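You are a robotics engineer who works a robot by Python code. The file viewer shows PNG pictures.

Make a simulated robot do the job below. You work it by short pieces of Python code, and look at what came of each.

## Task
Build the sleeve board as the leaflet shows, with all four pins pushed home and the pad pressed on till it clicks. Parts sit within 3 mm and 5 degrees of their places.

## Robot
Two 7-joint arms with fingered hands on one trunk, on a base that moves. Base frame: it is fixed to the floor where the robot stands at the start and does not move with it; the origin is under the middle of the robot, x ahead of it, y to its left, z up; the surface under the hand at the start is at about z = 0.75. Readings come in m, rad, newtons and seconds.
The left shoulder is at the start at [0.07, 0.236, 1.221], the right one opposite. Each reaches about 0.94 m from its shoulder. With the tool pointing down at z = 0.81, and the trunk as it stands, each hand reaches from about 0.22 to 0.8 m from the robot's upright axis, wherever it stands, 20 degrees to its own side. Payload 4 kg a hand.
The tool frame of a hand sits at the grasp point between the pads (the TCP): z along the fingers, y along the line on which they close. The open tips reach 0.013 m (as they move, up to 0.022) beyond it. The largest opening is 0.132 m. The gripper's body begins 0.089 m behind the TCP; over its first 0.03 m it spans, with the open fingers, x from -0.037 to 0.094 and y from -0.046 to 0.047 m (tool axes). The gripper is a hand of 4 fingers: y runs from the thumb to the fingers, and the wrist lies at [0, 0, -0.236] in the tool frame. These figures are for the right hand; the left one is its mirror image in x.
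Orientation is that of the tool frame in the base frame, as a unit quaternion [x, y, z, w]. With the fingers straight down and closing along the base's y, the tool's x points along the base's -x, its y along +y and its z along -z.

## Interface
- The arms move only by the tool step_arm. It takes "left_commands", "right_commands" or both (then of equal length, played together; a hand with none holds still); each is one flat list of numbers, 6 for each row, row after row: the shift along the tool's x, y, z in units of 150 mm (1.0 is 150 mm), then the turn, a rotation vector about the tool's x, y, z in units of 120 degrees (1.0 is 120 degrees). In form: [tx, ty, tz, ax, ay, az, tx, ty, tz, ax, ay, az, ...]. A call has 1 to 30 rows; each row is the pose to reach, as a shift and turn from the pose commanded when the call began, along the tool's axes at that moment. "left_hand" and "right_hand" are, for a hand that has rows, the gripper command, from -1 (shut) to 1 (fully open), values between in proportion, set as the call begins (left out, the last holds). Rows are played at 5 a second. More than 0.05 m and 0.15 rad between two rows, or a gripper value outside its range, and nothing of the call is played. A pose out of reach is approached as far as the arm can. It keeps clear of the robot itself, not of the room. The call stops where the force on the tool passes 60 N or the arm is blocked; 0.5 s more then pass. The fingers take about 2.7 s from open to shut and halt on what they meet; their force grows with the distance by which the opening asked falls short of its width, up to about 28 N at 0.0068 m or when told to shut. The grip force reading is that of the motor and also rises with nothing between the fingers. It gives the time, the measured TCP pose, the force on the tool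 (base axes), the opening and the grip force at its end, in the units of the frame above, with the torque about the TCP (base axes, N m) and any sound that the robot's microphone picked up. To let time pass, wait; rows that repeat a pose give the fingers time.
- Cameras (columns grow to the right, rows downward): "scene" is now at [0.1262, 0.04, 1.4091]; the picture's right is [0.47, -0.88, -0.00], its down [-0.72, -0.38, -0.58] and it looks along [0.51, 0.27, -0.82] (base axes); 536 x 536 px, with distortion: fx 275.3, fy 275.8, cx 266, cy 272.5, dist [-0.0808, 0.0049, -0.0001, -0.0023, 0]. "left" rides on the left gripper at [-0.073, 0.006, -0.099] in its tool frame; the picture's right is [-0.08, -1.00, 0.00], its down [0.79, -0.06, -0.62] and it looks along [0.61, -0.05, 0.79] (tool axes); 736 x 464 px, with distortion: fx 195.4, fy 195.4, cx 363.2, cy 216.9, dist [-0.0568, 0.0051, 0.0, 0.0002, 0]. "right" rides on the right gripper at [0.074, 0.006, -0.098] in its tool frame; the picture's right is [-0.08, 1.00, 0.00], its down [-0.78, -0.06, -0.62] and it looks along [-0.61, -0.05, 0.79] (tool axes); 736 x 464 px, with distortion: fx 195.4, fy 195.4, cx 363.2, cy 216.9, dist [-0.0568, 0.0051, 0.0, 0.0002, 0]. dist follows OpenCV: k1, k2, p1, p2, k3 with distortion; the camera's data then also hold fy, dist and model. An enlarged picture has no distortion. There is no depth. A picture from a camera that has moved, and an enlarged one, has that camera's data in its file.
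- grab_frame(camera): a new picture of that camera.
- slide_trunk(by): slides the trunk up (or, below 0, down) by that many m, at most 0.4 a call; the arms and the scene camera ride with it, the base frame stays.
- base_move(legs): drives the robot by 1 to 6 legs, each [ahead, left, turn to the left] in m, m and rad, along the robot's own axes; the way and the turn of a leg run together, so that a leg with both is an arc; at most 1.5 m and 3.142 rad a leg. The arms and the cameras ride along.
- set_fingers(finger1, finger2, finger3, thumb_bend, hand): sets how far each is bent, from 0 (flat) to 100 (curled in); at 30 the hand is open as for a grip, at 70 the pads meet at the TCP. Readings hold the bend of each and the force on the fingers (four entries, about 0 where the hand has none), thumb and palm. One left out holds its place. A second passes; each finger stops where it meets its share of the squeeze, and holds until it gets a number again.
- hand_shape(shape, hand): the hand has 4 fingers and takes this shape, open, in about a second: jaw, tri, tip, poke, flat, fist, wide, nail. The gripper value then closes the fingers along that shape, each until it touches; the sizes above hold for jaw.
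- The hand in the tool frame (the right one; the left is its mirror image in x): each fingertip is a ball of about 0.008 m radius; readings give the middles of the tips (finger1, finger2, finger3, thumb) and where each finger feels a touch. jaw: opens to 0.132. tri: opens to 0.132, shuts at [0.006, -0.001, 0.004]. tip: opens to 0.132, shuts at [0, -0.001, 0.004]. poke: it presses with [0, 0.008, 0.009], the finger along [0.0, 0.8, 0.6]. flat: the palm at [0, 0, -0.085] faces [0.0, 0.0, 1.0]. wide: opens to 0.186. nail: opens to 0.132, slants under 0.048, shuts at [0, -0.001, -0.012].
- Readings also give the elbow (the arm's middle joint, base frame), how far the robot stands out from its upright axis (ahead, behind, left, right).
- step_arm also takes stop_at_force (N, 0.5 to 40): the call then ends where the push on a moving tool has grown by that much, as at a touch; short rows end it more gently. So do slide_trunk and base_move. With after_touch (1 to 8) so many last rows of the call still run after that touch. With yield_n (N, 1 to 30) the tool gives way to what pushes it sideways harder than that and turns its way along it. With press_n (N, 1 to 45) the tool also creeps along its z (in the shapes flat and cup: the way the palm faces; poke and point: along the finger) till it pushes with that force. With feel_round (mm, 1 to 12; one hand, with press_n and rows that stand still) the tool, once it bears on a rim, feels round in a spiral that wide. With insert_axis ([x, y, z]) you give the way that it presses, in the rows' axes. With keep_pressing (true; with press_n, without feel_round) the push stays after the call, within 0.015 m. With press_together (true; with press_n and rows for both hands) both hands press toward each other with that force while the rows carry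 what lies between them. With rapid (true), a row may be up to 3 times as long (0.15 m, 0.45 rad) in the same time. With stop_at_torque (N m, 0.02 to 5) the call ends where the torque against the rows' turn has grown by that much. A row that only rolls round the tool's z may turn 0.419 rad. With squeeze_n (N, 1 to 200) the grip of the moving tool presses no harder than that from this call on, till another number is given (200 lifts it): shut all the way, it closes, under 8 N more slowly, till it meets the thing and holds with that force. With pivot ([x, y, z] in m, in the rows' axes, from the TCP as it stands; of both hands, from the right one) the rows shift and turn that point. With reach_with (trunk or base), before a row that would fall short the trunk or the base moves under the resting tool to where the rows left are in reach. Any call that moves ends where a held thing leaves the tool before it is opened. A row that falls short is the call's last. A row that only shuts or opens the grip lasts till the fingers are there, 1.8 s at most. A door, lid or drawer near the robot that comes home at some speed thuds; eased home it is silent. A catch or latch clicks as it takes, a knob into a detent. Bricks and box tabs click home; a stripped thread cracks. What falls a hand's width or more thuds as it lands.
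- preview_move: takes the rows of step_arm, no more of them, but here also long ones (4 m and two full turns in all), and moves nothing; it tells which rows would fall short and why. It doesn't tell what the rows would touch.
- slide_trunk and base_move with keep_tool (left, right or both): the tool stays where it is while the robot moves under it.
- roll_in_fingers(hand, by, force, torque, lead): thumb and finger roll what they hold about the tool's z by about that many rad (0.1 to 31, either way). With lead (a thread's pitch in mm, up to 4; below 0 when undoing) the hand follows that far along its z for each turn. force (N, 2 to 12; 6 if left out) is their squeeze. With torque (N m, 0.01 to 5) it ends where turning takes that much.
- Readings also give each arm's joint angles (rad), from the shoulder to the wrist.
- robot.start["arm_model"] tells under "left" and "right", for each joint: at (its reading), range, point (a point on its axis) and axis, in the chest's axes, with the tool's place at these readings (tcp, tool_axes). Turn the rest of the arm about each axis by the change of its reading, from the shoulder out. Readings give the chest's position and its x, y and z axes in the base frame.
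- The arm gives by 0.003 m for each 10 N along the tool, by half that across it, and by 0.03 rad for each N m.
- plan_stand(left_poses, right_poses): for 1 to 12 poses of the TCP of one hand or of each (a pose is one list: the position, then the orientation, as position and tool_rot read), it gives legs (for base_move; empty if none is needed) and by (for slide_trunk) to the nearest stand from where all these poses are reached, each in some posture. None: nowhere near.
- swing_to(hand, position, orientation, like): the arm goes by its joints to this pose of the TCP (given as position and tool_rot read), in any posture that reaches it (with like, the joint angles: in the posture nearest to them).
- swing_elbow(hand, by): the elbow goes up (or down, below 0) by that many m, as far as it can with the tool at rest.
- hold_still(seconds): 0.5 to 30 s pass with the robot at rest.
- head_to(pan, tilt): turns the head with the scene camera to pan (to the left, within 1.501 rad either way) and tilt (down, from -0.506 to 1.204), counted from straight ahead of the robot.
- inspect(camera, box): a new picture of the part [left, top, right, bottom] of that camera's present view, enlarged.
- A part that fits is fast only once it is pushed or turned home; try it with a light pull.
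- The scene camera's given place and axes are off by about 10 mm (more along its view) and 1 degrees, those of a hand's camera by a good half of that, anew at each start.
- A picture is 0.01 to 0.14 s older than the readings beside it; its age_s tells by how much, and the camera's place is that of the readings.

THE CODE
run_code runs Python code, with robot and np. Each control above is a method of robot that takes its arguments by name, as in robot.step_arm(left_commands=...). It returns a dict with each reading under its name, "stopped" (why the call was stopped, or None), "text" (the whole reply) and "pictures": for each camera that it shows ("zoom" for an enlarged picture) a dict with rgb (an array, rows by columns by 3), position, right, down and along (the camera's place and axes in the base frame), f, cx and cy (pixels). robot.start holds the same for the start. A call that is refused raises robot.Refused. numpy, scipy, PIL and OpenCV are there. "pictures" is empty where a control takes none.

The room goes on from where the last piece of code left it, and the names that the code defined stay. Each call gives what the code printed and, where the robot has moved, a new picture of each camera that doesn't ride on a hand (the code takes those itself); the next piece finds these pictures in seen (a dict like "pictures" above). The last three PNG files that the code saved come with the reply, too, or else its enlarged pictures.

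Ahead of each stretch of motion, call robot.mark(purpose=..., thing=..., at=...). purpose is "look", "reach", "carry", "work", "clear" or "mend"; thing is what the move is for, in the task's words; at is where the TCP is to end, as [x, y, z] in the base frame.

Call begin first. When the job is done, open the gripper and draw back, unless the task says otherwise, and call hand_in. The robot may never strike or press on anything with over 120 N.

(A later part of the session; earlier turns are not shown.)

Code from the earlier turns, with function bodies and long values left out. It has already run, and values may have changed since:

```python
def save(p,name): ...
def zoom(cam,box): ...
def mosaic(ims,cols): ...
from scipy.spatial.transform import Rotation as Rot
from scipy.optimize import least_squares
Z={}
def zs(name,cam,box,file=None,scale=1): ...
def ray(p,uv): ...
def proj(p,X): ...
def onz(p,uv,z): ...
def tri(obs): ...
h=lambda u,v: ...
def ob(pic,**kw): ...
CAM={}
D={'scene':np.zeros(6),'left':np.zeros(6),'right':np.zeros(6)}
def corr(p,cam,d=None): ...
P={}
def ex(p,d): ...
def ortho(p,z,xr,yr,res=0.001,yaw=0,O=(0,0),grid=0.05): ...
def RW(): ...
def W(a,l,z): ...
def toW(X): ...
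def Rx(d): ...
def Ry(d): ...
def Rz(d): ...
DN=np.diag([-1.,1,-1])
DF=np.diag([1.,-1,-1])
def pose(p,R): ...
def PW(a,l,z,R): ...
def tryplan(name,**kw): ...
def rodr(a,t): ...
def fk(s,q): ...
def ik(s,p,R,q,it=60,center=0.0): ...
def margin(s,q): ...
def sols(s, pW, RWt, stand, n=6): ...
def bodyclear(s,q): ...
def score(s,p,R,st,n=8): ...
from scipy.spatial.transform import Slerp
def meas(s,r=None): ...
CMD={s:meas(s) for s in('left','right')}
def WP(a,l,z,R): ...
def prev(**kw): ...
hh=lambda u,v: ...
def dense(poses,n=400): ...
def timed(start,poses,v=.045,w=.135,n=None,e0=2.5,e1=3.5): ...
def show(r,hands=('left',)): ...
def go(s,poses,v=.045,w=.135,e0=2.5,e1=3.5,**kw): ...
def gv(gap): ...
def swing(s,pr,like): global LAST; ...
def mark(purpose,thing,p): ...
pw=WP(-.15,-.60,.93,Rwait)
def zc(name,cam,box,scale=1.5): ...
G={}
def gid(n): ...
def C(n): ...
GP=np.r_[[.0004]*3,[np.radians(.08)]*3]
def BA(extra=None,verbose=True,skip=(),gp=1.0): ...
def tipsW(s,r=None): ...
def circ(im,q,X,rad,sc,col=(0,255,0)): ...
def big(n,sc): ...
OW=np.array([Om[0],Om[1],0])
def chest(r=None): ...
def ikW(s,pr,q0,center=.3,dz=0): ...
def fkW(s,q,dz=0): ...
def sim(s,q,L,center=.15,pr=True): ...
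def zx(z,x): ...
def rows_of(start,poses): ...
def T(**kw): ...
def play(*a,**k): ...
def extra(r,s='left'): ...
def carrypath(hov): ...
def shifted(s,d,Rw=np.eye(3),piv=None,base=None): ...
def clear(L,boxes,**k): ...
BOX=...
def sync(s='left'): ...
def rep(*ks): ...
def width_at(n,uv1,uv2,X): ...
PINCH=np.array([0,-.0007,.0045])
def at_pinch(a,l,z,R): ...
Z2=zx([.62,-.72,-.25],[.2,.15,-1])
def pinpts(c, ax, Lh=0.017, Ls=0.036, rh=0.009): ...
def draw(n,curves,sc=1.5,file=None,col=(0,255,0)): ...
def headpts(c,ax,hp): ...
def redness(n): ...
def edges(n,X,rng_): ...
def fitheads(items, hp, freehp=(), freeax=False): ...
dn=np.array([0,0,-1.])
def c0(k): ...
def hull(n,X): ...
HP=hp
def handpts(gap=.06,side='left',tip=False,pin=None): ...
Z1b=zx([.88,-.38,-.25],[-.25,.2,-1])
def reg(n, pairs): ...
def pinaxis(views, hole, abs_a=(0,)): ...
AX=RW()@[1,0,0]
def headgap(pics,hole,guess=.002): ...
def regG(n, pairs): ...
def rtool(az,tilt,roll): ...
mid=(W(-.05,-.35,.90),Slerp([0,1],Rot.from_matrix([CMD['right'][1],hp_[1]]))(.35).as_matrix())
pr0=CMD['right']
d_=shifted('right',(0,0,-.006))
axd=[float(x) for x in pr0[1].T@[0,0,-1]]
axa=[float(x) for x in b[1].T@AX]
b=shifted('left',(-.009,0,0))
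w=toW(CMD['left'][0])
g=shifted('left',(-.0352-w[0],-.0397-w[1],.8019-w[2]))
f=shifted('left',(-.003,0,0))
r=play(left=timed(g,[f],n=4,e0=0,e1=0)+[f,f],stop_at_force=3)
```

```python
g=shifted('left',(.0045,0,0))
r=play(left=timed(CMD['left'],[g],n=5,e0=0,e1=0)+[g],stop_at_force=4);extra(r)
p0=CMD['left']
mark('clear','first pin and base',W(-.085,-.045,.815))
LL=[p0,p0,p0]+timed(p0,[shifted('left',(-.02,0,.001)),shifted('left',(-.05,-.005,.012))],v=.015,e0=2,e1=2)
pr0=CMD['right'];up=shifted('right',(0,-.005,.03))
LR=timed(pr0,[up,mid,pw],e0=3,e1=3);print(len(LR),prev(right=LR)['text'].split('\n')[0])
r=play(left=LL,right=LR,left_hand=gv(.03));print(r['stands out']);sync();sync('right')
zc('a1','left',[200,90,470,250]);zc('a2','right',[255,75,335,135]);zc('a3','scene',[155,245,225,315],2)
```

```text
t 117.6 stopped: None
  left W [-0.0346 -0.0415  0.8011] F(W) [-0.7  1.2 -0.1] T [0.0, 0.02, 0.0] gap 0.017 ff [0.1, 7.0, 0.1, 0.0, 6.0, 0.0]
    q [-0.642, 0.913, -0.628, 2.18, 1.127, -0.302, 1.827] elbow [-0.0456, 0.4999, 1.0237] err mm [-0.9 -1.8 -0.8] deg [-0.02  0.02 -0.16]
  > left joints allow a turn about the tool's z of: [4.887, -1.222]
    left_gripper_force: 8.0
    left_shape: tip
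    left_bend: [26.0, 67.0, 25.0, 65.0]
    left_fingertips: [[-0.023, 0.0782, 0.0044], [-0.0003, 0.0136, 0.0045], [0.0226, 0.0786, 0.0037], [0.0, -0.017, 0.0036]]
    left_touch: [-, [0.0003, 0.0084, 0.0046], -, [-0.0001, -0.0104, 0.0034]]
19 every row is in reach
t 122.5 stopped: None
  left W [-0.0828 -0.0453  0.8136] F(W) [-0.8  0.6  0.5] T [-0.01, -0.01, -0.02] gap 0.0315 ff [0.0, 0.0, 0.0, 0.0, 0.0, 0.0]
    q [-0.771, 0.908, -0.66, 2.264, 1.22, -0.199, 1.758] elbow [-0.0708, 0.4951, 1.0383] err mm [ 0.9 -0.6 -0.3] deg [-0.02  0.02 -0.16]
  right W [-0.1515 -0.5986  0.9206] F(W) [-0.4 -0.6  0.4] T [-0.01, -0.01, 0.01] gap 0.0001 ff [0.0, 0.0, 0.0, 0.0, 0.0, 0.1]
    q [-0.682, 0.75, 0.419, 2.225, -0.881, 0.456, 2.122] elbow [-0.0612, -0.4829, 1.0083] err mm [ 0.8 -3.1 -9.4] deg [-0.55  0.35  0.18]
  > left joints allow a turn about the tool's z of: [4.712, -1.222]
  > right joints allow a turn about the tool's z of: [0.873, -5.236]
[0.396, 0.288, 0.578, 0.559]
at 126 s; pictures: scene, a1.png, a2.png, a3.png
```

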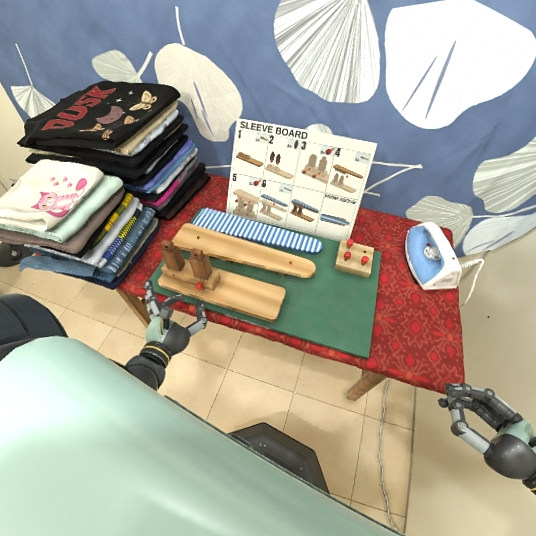

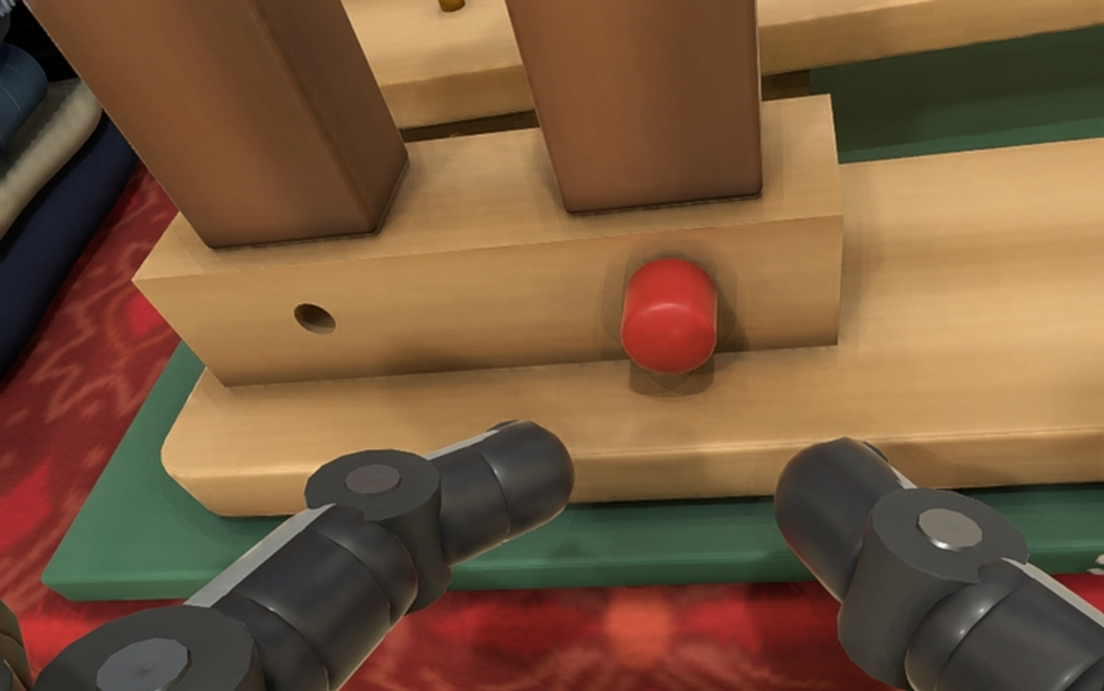

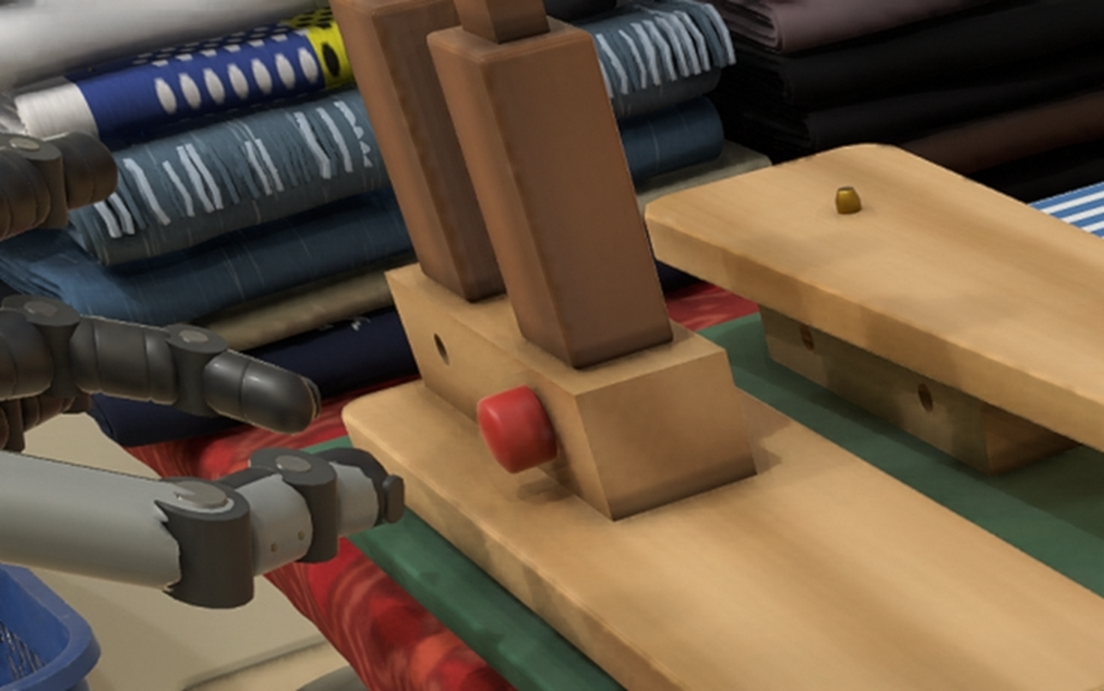

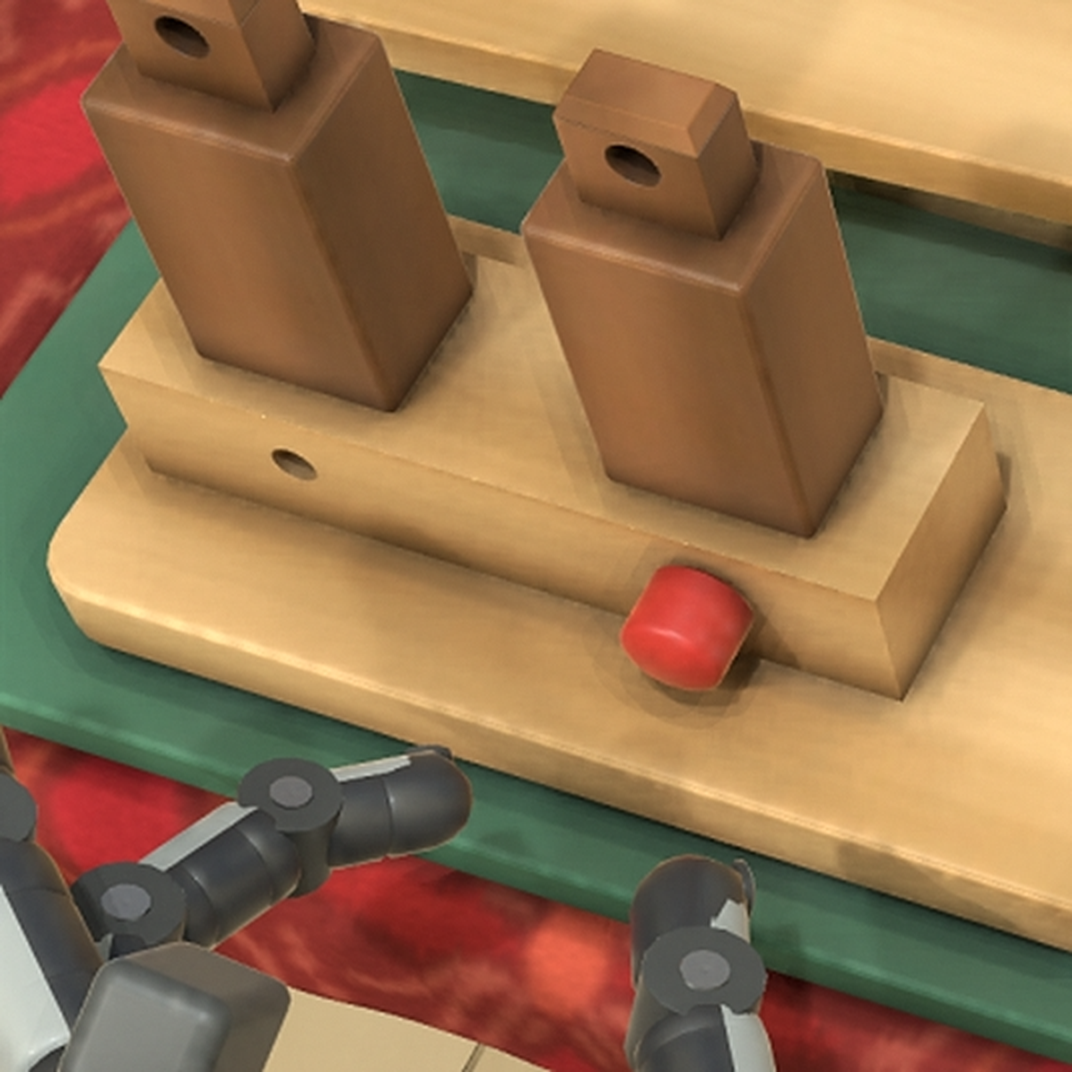

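```python
M0={k:P[k].copy() for k in('bNL','bNR','bFR','bFL','bbNR','bbFR','h1','h2')}
M0['bbNL']=M0['bNL']+(M0['bbNR']-M0['bNR'])
M0['U1']=M0['h1']+[0,0,.0982];M0['U2']=M0['h2']+[0,0,.0982]
BP=np.zeros(3)
def bpt(X,bp=None):
    bp=BP if bp is None else bp
    if isinstance(X,str): X=M0[X]
    return OW+Rz(np.degrees(bp[2]))@(X-OW)+RW()@[bp[0],bp[1],0]
def basefit(obs,free=True):
    global BP
    names=list(obs)
    def f(x):
        r=[(x[:3]-BP)/([.01,.01,.05] if free else [.0003,.0003,.002])]
        for i,n in enumerate(names):
            g=x[3+6*i:9+6*i];q=corr(Z[n],CAM[n],D[CAM[n]]+g)
            r+=[g/(GP*1.5),((proj(q,np.array([bpt(k,x[:3]) for k in obs[n]]))-np.array(list(obs[n].values())))/.7).ravel()]
        return np.concatenate(r)
    s=least_squares(f,np.r_[BP,np.zeros(6*len(names))],x_scale=.001,loss='soft_l1',f_scale=2);BP=s.x[:3]
    for i,n in enumerate(names):
        G[gid(n)]=s.x[3+6*i:9+6*i]
        print('  ',n,(G[gid(n)][:3]*1000).round(1),np.degrees(G[gid(n)][3:]).round(2),{k:round(float(np.linalg.norm(proj(C(n),bpt(k))-uv)),1) for k,uv in obs[n].items()})
    print('base shift mm',(BP[:2]*1000).round(1),'yaw',np.degrees(BP[2]).round(2))
basefit({'a1':dict(h1=hh(315,318),bNL=hh(132,280),bNR=hh(843,214),bFR=hh(831,94),bbNR=hh(837,345),bbNL=hh(224,386)),
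 'a2':dict(h1=hh(441,348),bNL=hh(385,272),bNR=hh(575,395),bFR=hh(724,349),bbNR=hh(613,520)),
 'a3':dict(h1=h(294,464),bNL=h(98,366),bNR=h(876,600),bFR=h(983,403),bbNR=h(902,699))})
def BAX(): return Rz(np.degrees(BP[2]))@RW()@[1,0,0]
AX=BAX();c=headgap(['a1','a2','a3'],bpt('h2'),.0005)
```

```text
a1 [-0.1  0.2  0.3] [ 0.03  0.   -0.05] {'h1': 0.4, 'bNL': 0.1, 'bNR': 1.0, 'bFR': 0.8, 'bbNR': 0.4, 'bbNL': 0.5}
   a2 [ 0.1  0.4 -0. ] [-0.03 -0.06 -0.03] {'h1': 0.1, 'bNL': 0.8, 'bNR': 0.8, 'bFR': 0.8, 'bbNR': 0.5}
   a3 [-0.1 -0.1  0.1] [0.05 0.04 0.03] {'h1': 0.3, 'bNL': 0.4, 'bNR': 0.7, 'bFR': 0.8, 'bbNR': 0.4}
base shift mm [ 4.6 -0.1] yaw -0.22
head underside rel. hole mm [-0.5 -0.5 -0.7] [[('a1', 46), ('a2', 35), ('a3', 45)]] 0.45
at 126 s; pictures: none, as the robot has not moved
```

```python
for k in('post1','post2','block','plate'): BOX[k]=tuple(tuple(np.array(x)+[.0046,0,0]) for x in BOX[k])
BOX['pin2']=((-.036,-.051,.792),(-.018,-.031,.812))
def to_pin(pp,Rp,first,zh=.842):
    hovp=at_pinch(pp[0],pp[1],zh,Rp)
    Z3_=Slerp([0,1],Rot.from_matrix([Z2,Rp]))(.55).as_matrix()
    return first+[WP(-.02,-.27,.895,Z2),WP(pp[0]-.085,pp[1]+.02,.895,Z3_),hovp]
pp=np.array([.2512,-.3893]);Rp=Rz(-12)@Ry(-20)@DF
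path=to_pin(pp,Rp,[WP(-.09,-.13,.845,Z1b)])
L=timed(CMD['left'],path,w=.146,v=.048,e0=2,e1=3);cl_=clear(L,BOX,gap=.03,tip=True);print(len(L),cl_)
tx=prev(left=L[:30])['text'].split('\n')[0];print(tx)
```

```text
27 {'post1': (0.0492, 1, 4), 'block': (0.0298, 4, 15), 'plate': (0.0323, 0, 17), 'board': (0.0599, 13, 18), 'pins': (0.0115, 26, 4), 'iron': (0.052, 26, 11), 'stack': (0.1268, 0, 11), 'table': (0.0383, 0, 18), 'post2': (0.0246, 4, 0), 'pin2': (0.0208, 3, 15)}
every row is in reach
at 129 s; pictures: scene
```

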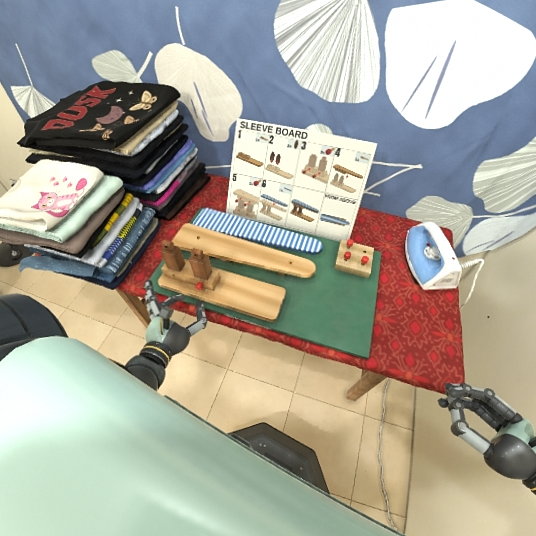

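```python
mark('reach','second pin',at_pinch(pp[0],pp[1],.8107,Rp)[0])
r=play(left=L);sync()
zc('b1','left',[290,110,450,240]);zc('b2','right',[405,75,495,150])
cs,axs,_,cnt,res=fitheads([(W(pp[0],pp[1],.8003),dn,['b1','b2'])],HP);print(toW(cs[0]),cnt,res)
for n in('b1','b2'): draw(n,[hull(n,headpts(cs[0],dn,HP))])
p_,R_=meas('left');print('pinch',toW(p_+R_@PINCH))
```

```text
t 135.5 stopped: None
  left W [ 0.2481 -0.3893  0.8455] F(W) [ 0.5 -0.5  0.5] T [0.0, 0.01, 0.0] gap 0.0314 ff [0.0, 0.1, 0.1, 0.0, 0.0, 0.0]
    q [1.384, 0.204, -1.449, 0.972, -1.246, -0.415, 0.613] elbow [0.4079, 0.2781, 1.1614] err mm [-1.4  0.4 -0.7] deg [ 0.17  0.05 -0.06]
  > left joints allow a turn about the tool's z of: [4.189, -5.411]
[ 0.2527 -0.3888  0.7978] [[('b1', 20), ('b2', 24)]] 0.5616456463291684
pinch [ 0.2498 -0.3889  0.8413]
at 138 s; pictures: scene, b1.png, b2.png
```

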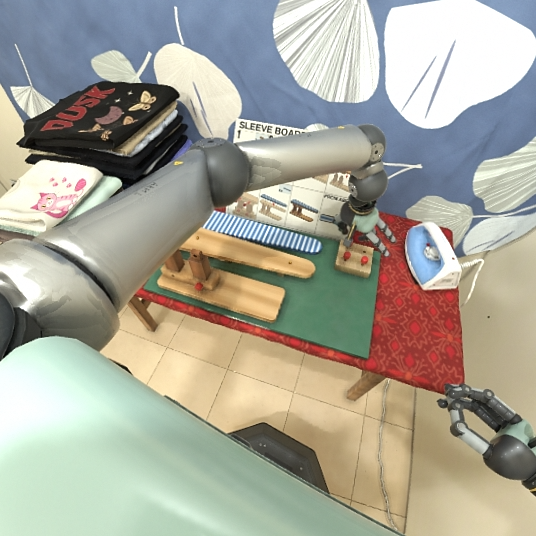

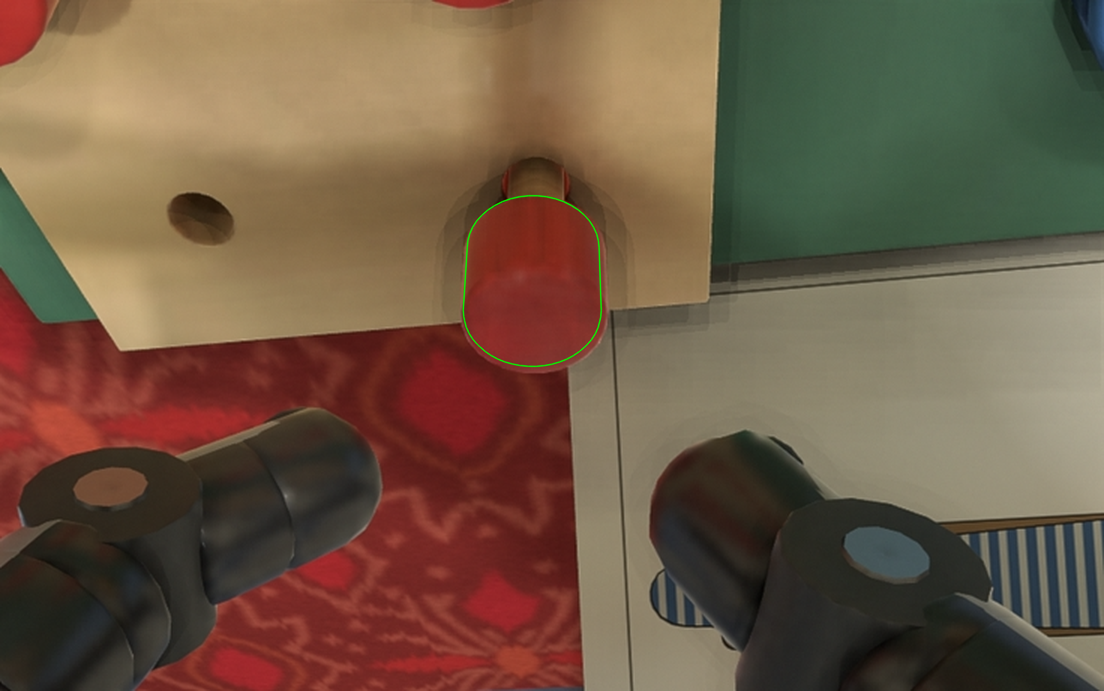

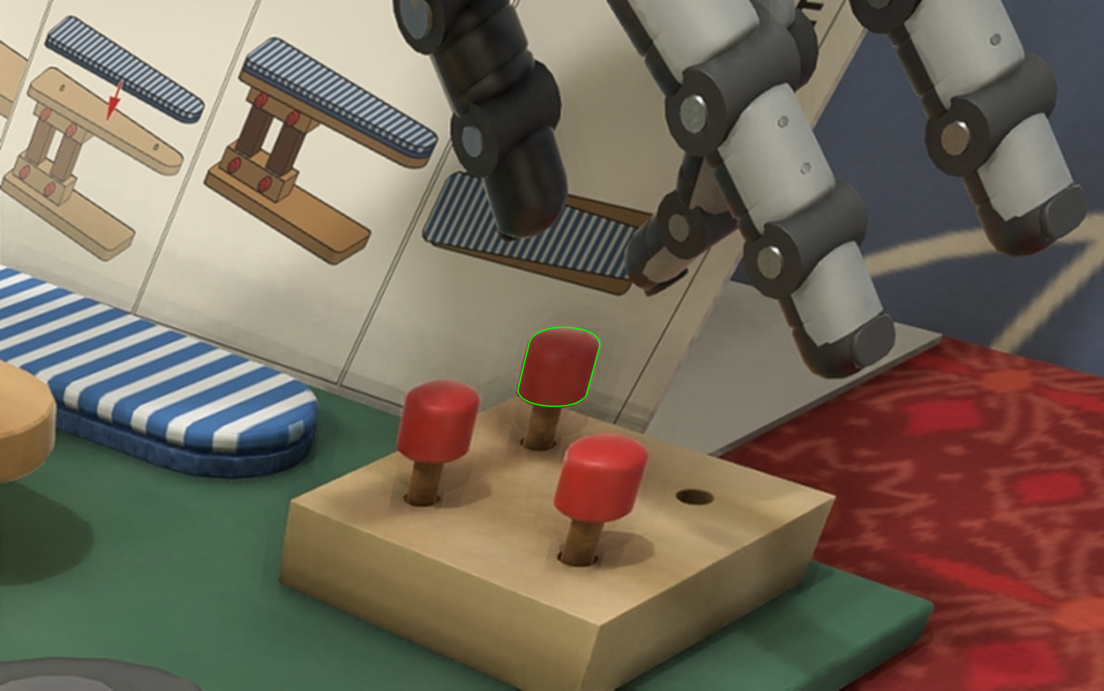

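```python
g=shifted('left',(.0012,.0013,-.0306))
r=play(left=timed(CMD['left'],[g],v=.009,e0=1.5,e1=2),quiet=True)
r=play(left=[g]*2,left_hand=-1,squeeze_n=8);extra(r)
if min(r['left_finger forces'][1],r['left_finger forces'][4])>4:
    mark('carry','second pin',W(-.035,.039,.803))
    r=play(left=timed(CMD['left'],[shifted('left',(0,0,.04))],v=.008,e0=1.5,e1=1));extra(r)
zc('t5','left',[290,130,450,260])
```

```text
t 143.6 stopped: None
  left W [ 0.2497 -0.3884  0.8157] F(W) [-0.6  0.4  0.3] T [0.01, -0.01, -0.01] gap 0.0172 ff [0.0, 6.1, 0.0, 0.0, 6.2, 0.1]
    q [1.342, 0.194, -1.47, 0.93, -1.18, -0.419, 0.571] elbow [0.4067, 0.2734, 1.1462] err mm [ 0.4 -0.4  0.8] deg [-0.  0.  0.]
  > left joints allow a turn about the tool's z of: [4.189, -5.236]
    left_mean force: [-0.25, -0.04, 0.03]
    left_gripper_force: 8.0
    left_shape: tip
    left_bend: [16.0, 67.0, 17.0, 65.0]
    left_fingertips: [[-0.0229, 0.0887, -0.0019], [0.0, 0.0144, 0.0045], [0.0233, 0.0882, -0.0021], [0.0001, -0.0171, 0.0025]]
    left_touch: [-, [0.0002, 0.0082, 0.0044], -, [0.0002, -0.01, 0.0031]]
t 145.7 stopped: None
  left W [ 0.2492 -0.3865  0.8559] F(W) [ 1.2 -0.2  0.4] T [0.01, 0.0, 0.0] gap 0.0172 ff [0.1, 6.1, 0.0, 0.0, 6.1, 0.0]
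    q [1.393, 0.209, -1.433, 0.977, -1.265, -0.417, 0.614] elbow [0.4131, 0.2764, 1.1627] err mm [-0.1  1.5  1. ] deg [-0.14 -0.11 -0.02]
  > left joints allow a turn about the tool's z of: [4.189, -5.411]
    left_gripper_force: 7.6
    left_shape: tip
    left_bend: [25.0, 67.0, 27.0, 65.0]
    left_fingertips: [[-0.0226, 0.0792, 0.004], [0.0, 0.0144, 0.0045], [0.0235, 0.0785, 0.0022], [0.0001, -0.0171, 0.0025]]
    left_touch: [-, [-0.0009, 0.0086, 0.0037], -, [0.0003, -0.0103, 0.0036]]
at 147 s; pictures: scene, t5.png
```

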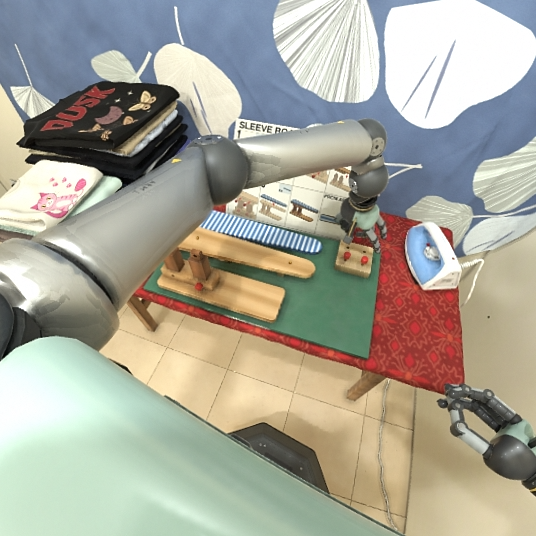

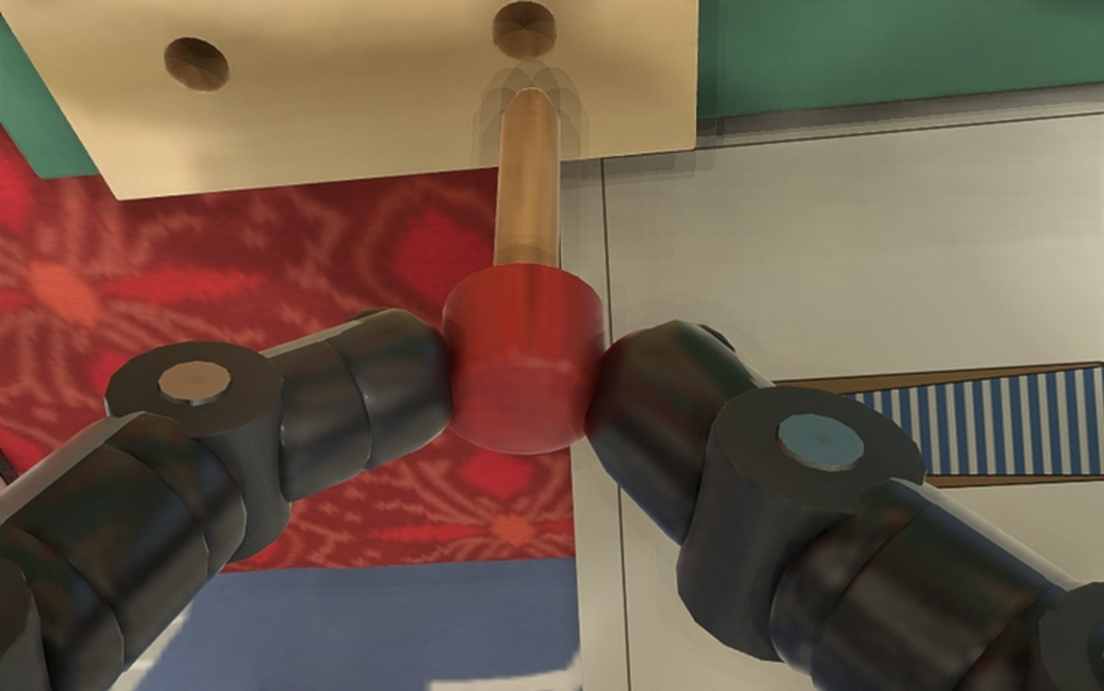

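```python
sync()
Ri=Rx(12)@Ry(-90+18.5)@DN;hw=toW(bpt('h1'))
pre=at_pinch(-.077,hw[1]+.001,.8027,Ri)
back=[WP(.235,-.385,.888,Rz(-15)@Ry(-24)@DF),WP(.14,-.36,.905,Slerp([0,1],Rot.from_matrix([Z2,Rp]))(.55).as_matrix()),WP(-.04,-.25,.885,zx([.62,-.72,-.28],[.15,.2,-1])),WP(-.105,-.07,.845,Z1b),pre]
L=timed(CMD['left'],back,w=.146,v=.048,e0=2,e1=2.5);cl_=clear(L,BOX,gap=.018,tip=True,pin=20);print(len(L),cl_)
tx=prev(left=L[:30])['text'].split('\n')[0];print(tx)
if tx.startswith('every') and len(L)<=30 and min(cl_[k][0] for k in('post1','post2','pin2'))>.012:
    r=play(left=L);extra(r)
    zc('c1','left',[260,100,480,260]);zc('c2','right',[245,68,325,128]);zc('c3','scene',[140,250,215,325],2)
```

```text
28 {'post1': (0.0203, 27, 28), 'block': (0.0106, 27, 28), 'plate': (0.0145, 27, 27), 'board': (0.0708, 12, 18), 'pins': (-0.0002, 0, 28), 'iron': (0.0561, 0, 11), 'stack': (0.036, 27, 11), 'table': (0.0276, 27, 15), 'post2': (0.023, 21, 0), 'pin2': (0.0182, 24, 28)}
every row is in reach
t 155.6 stopped: None
  left W [-0.0818  0.0375  0.8045] F(W) [ 0.8 -0.2  0.3] T [-0.01, 0.02, -0.01] gap 0.0171 ff [0.1, 6.0, 0.1, 0.0, 6.0, 0.0]
    q [-0.649, 1.281, -0.927, 2.119, 1.4, -0.243, 2.175] elbow [0.0096, 0.5598, 1.1126] err mm [-0.5 -3.1  0.3] deg [-0.03 -0.08  0.01]
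  > left joints allow a turn about the tool's z of: [5.061, -0.873]
    left_gripper_force: 8.0
    left_shape: tip
    left_bend: [25.0, 67.0, 27.0, 65.0]
    left_fingertips: [[-0.0226, 0.0792, 0.004], [0.0, 0.0144, 0.0045], [0.0235, 0.0785, 0.0022], [0.0001, -0.0171, 0.0025]]
    left_touch: [-, [-0.0001, 0.007, 0.0045], -, [0.0, -0.0112, 0.003]]
at 159 s; pictures: scene, c1.png, c2.png, c3.png
```

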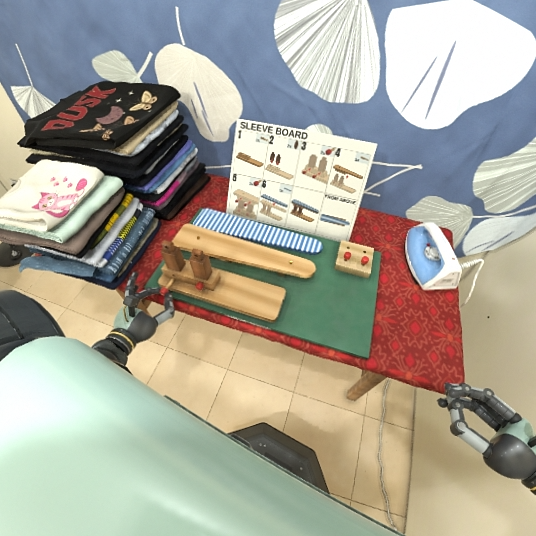

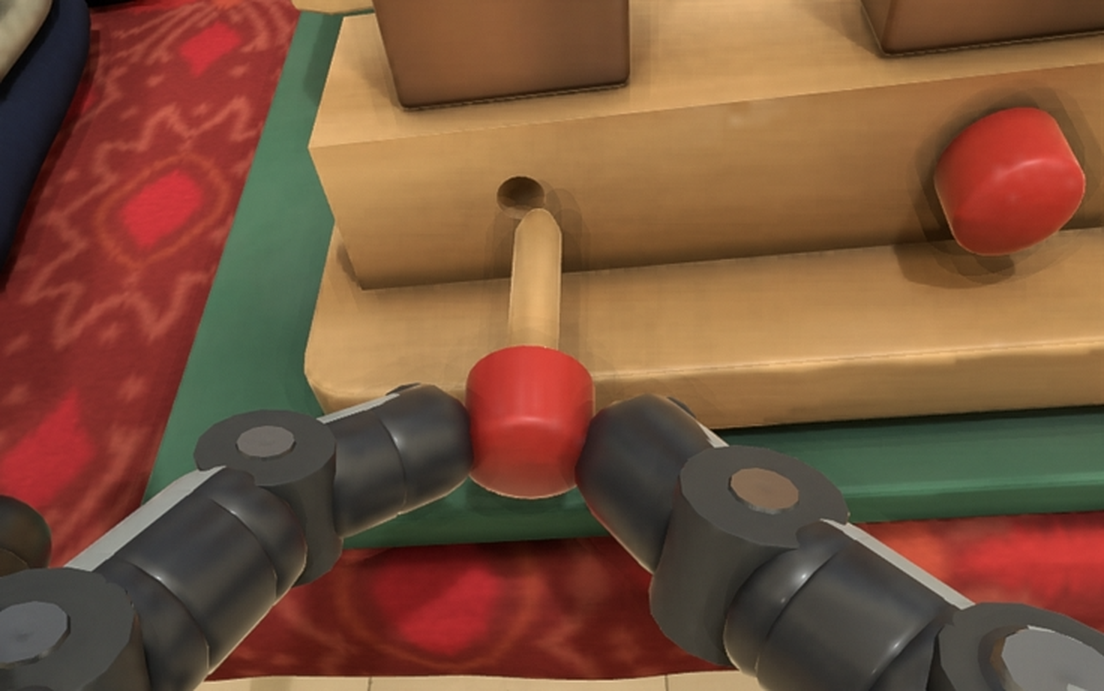

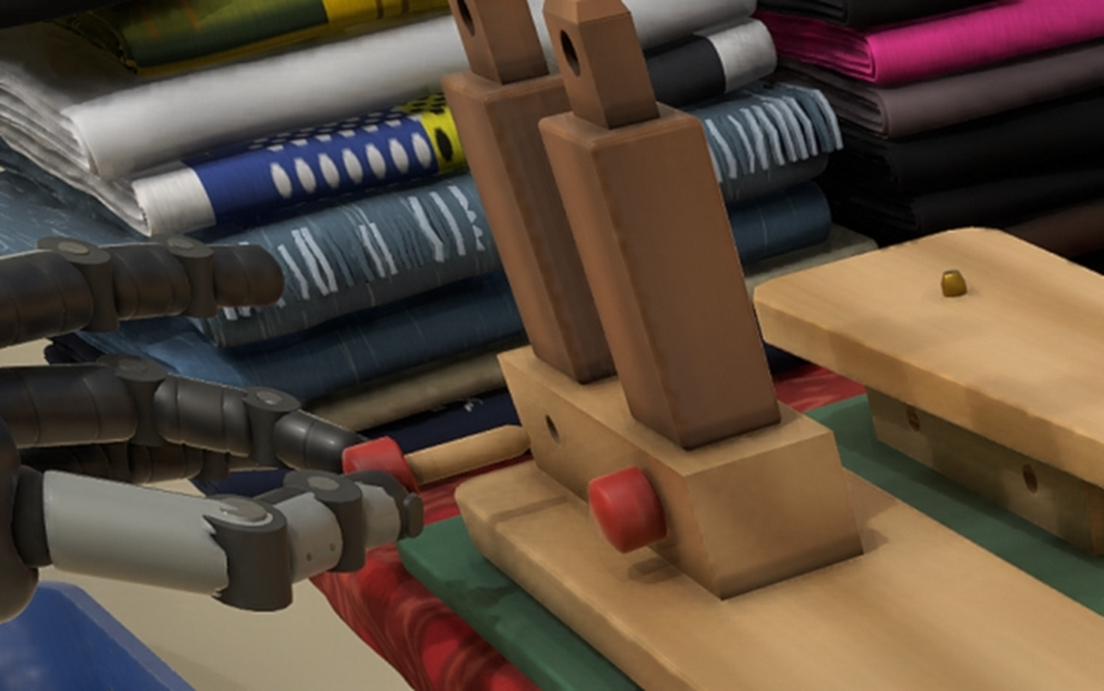

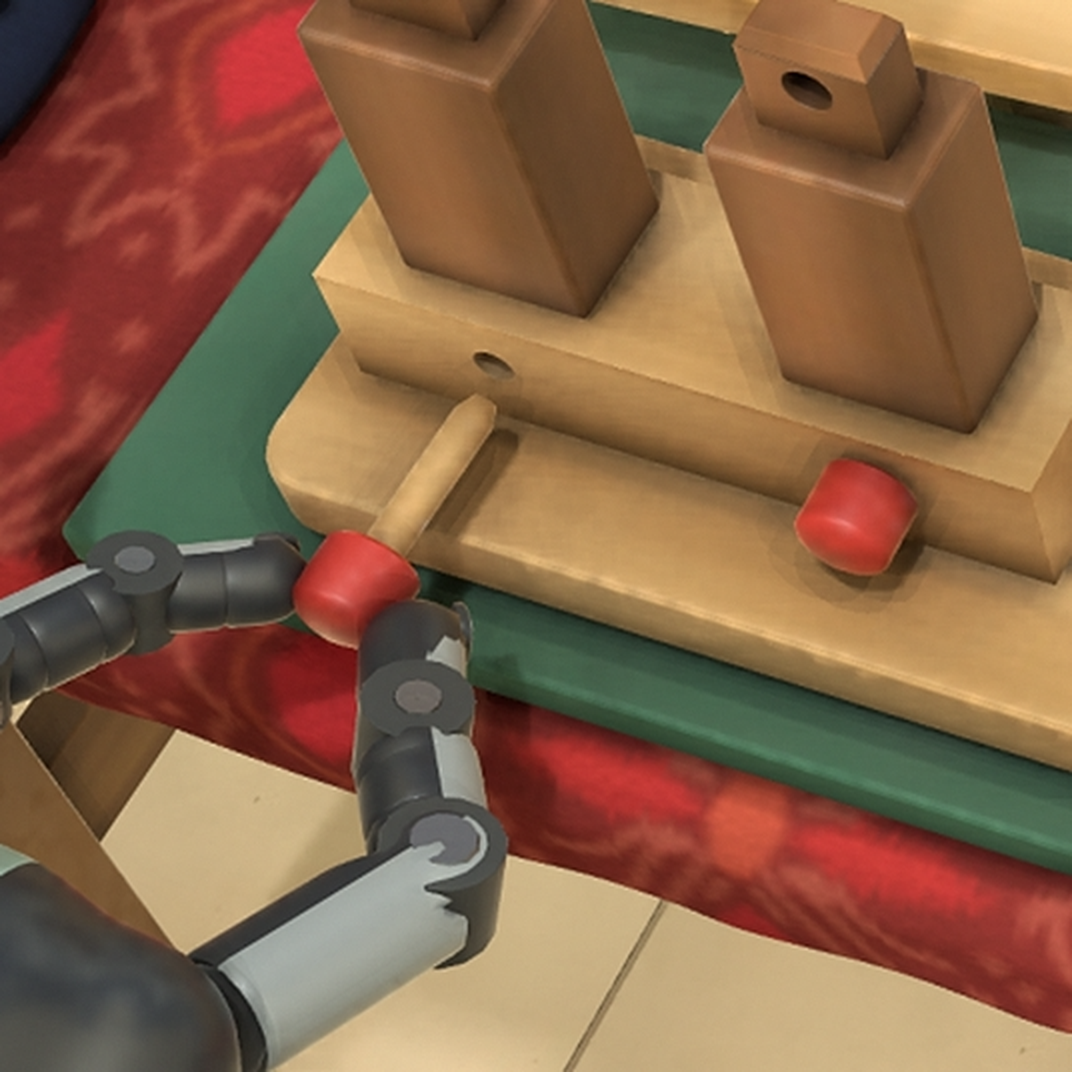

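```python
H1=bpt('h1')
v=[(reg('c1',[(H1,hh(521,197))]),hh(539,215),hh(538,235),hh(533,345)),(reg('c2',[(H1,hh(553,430))]),hh(527,437),hh(505,442),hh(412,467)),(reg('c3',[(H1,h(493,365))]),h(483,402),h(470,421),h(388,541))]
tp,A,ax=pinaxis(v,toW(H1))
```

```text
reg c1 mm 0.52
  reg c2 mm 2.33
  reg c3 mm 0.94
tip [-0.0271  0.0355  0.8038] [0.7 0.5 0.2] near tip [-0.0301  0.0358  0.8035] [ 0.01  0.01 -0.01] near head [-0.0631  0.0362  0.8039] [-0.11 -0.06  0.14]
offset to hole mm [11.9  3.4 -1.4] yaw,pitch-up deg [-0.7 -0.7]
at 159 s; pictures: none, as the robot has not moved
```

```python
def insert(hole,tp,A,ax,extra_R=np.eye(3),force=2.5,name='pin'):
    sync();off=toW(hole)-A;by=np.degrees(BP[2])
    Rc=extra_R@Rz(by-np.degrees(ax[1]))@Ry(np.degrees(ax[2]))
    trav=toW(hole)[0]+.038-tp[0];lead=max(.002,toW(hole)[0]-tp[0]-.005)
    a1=shifted('left',(lead,off[1],off[2]),Rc,A);a2=shifted('left',(trav-.005,off[1]+.03*BP[2],off[2]),Rc,A);a3=shifted('left',(trav+.002,off[1]+.035*BP[2],off[2]),Rc,A)
    mark('work',name,a3[0]);w0=toW(CMD['left'][0])
    L=timed(CMD['left'],[a1],n=3,e0=1,e1=1)+timed(a1,[a2],v=.004,e0=0,e1=1)+timed(a2,[a3],v=.0014,e0=0,e1=0)
    r=play(left=L,stop_at_force=force);extra(r);print('travel',toW(meas('left')[0])[0]-w0[0],'of',trav,'rows',len(L));return r
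r=insert(H1,tp,A,ax,name='second pin')
zc('d1','left',[260,100,480,260]);zc('d2','right',[245,68,325,128]);zc('d3','scene',[140,250,215,325],2)
```

```text
t 164.1 stopped: stopped in row 20 (left hand): the force on the tool changed by as much as was asked; the commanded pose now lies on the row's line, as far along as the tool got
  left W [-0.0362  0.0415  0.803 ] F(W) [-0.6  0.5  1.4] T [0.01, -0.01, 0.03] gap 0.0144 ff [0.0, 6.7, 0.0, 0.1, 6.8, 0.0]
    q [-0.684, 1.244, -0.714, 2.084, 1.232, -0.3, 2.203] elbow [0.0068, 0.5606, 1.1054] err mm [-3.2  1.2  0.5] deg [0.32 0.24 0.14]
  > left joints allow a turn about the tool's z of: [5.236, -0.873]
  > stopped in row 20 (left hand): the force on the tool changed by as much as was asked; the commanded pose now lies on the row's line, as far along as the tool got
    left_gripper_force: 8.0
    left_shape: tip
    left_bend: [26.0, 66.0, 27.0, 65.0]
    left_fingertips: [[-0.0233, 0.0781, 0.0036], [-0.0003, 0.0144, 0.0049], [0.0235, 0.0785, 0.0022], [0.0001, -0.0171, 0.0025]]
    left_touch: [-, [-0.0002, 0.0086, 0.0052], -, [0.0001, -0.009, 0.0033]]
travel 0.04561835016708274 of 0.04687795356852651 rows 20
at 168 s; pictures: scene, d1.png, d2.png, d3.png
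```

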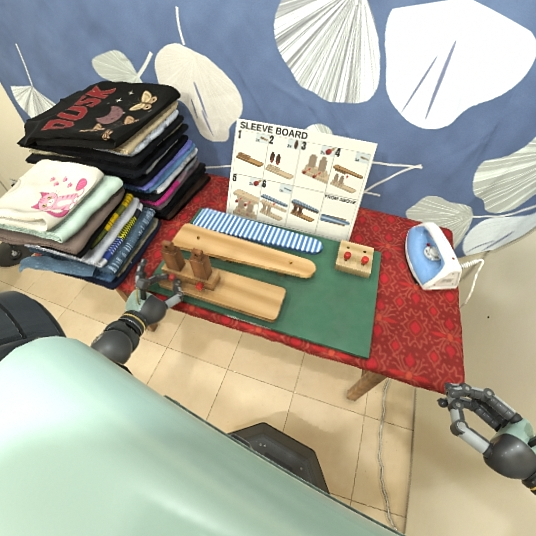

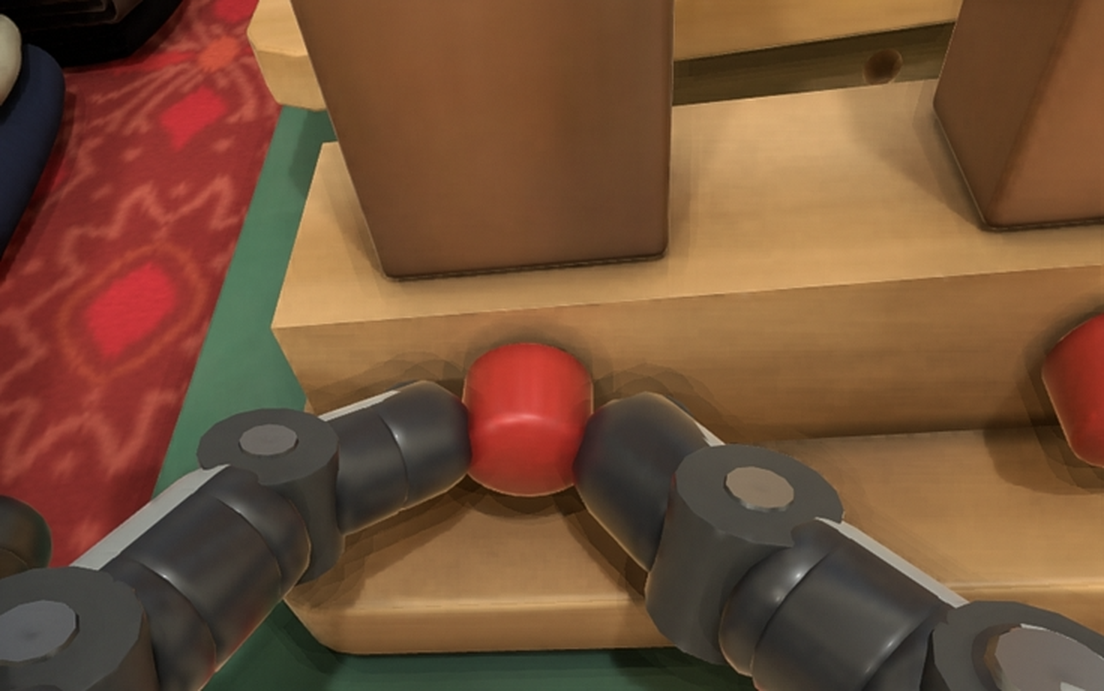

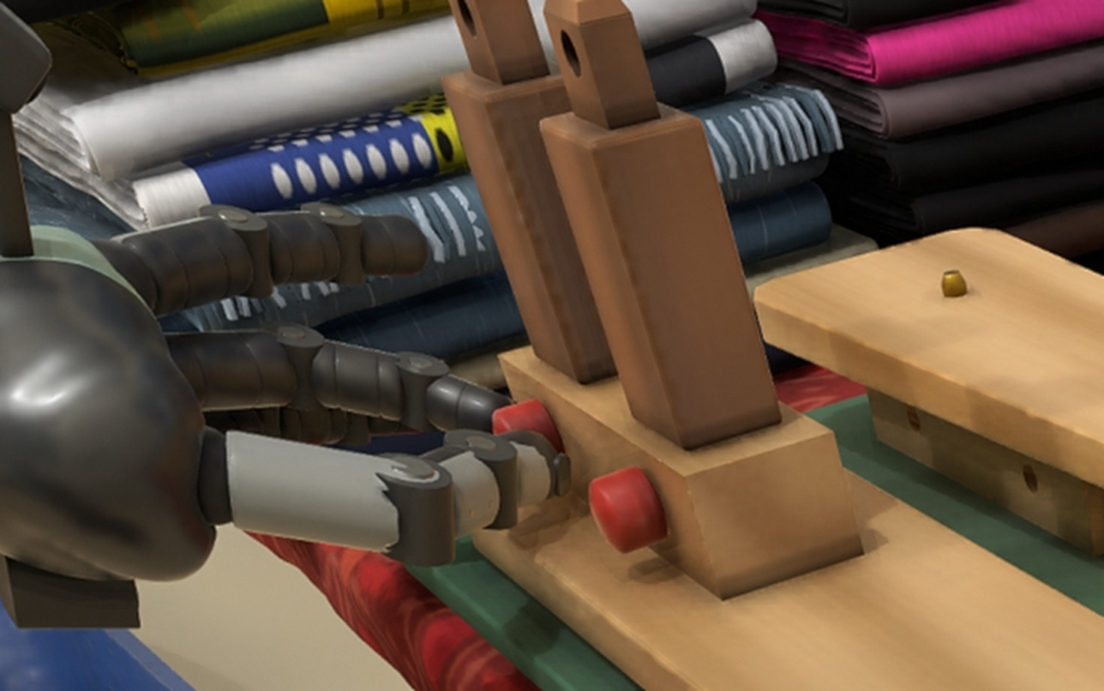

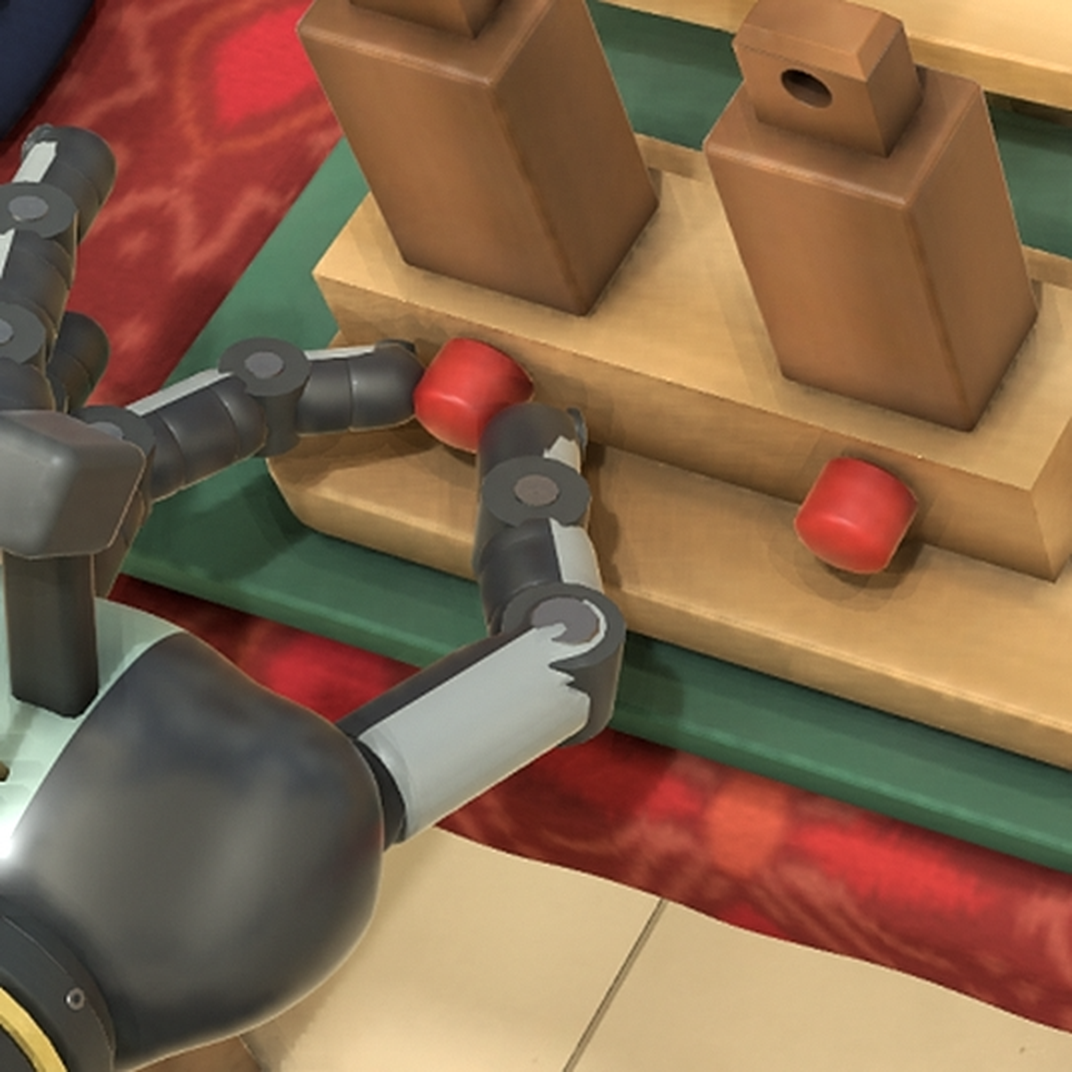

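```python
basefit({'d2':dict(bNL=hh(498,354),bNR=hh(687,478),bFR=hh(833,432),bbNR=hh(724,600)),'d3':dict(bNL=h(313,273),bNR=h(1031,488),bbNR=h(1054,580)),'d1':dict(bNL=hh(272,329),bFL=hh(323,142))},free=False)
AX=BAX();c=headgap(['d1','d2','d3'],bpt('h1'),.001);c=headgap(['d2','d3'],bpt('h2'),.001)
```

```text
d2 [-0.3 -0.3 -0.4] [ 0.13 -0.08 -0.07] {'bNL': 0.6, 'bNR': 1.1, 'bFR': 1.1, 'bbNR': 0.3}
   d3 [ 0.1 -0.  -0.1] [0.02 0.02 0.05] {'bNL': 0.4, 'bNR': 0.4, 'bbNR': 0.6}
   d1 [ 0.3 -0.1  0.6] [-0.04  0.02 -0.02] {'bNL': 0.7, 'bFL': 0.8}
base shift mm [ 4.5 -0.1] yaw -0.18
head underside rel. hole mm [-0.4  0.6 -0.7] [[('d1', 23), ('d2', 13), ('d3', 34)]] 0.38
head underside rel. hole mm [-0.7 -0.5 -1.1] [[('d2', 30), ('d3', 38)]] 0.35
at 168 s; pictures: none, as the robot has not moved
```

```python
mark('clear','second pin',W(-.09,.035,.83))
p0=shifted('left',(.0008,0,0))
LL=[p0,p0,p0]+timed(p0,[shifted('left',(-.02,0,.002)),shifted('left',(-.055,-.005,.03))],v=.016,e0=2,e1=2)
r=play(left=LL,left_hand=gv(.03))
r=robot.hand_shape(shape='jaw',hand='left');LAST=r;sync()
zc('e1','left',[260,110,560,290]);zc('e2','right',[270,62,400,142]);zc('e3','scene',[155,205,330,300],2)
```

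```text
t 171.6 stopped: None
  left W [-0.0902  0.036   0.8322] F(W) [ 0.1 -0.2  0.7] T [0.01, 0.0, -0.01] gap 0.0295 ff [0.0, 0.1, 0.0, 0.1, 0.0, 0.1]
    q [-0.845, 1.3, -0.757, 2.224, 1.426, -0.218, 2.112] elbow [-0.001, 0.5655, 1.1271] err mm [ 0.9 -0.4 -0.8] deg [-0.16  0.01  0.03]
  > left joints allow a turn about the tool's z of: [5.061, -0.873]
at 176 s; pictures: scene, e1.png, e2.png, e3.png
```

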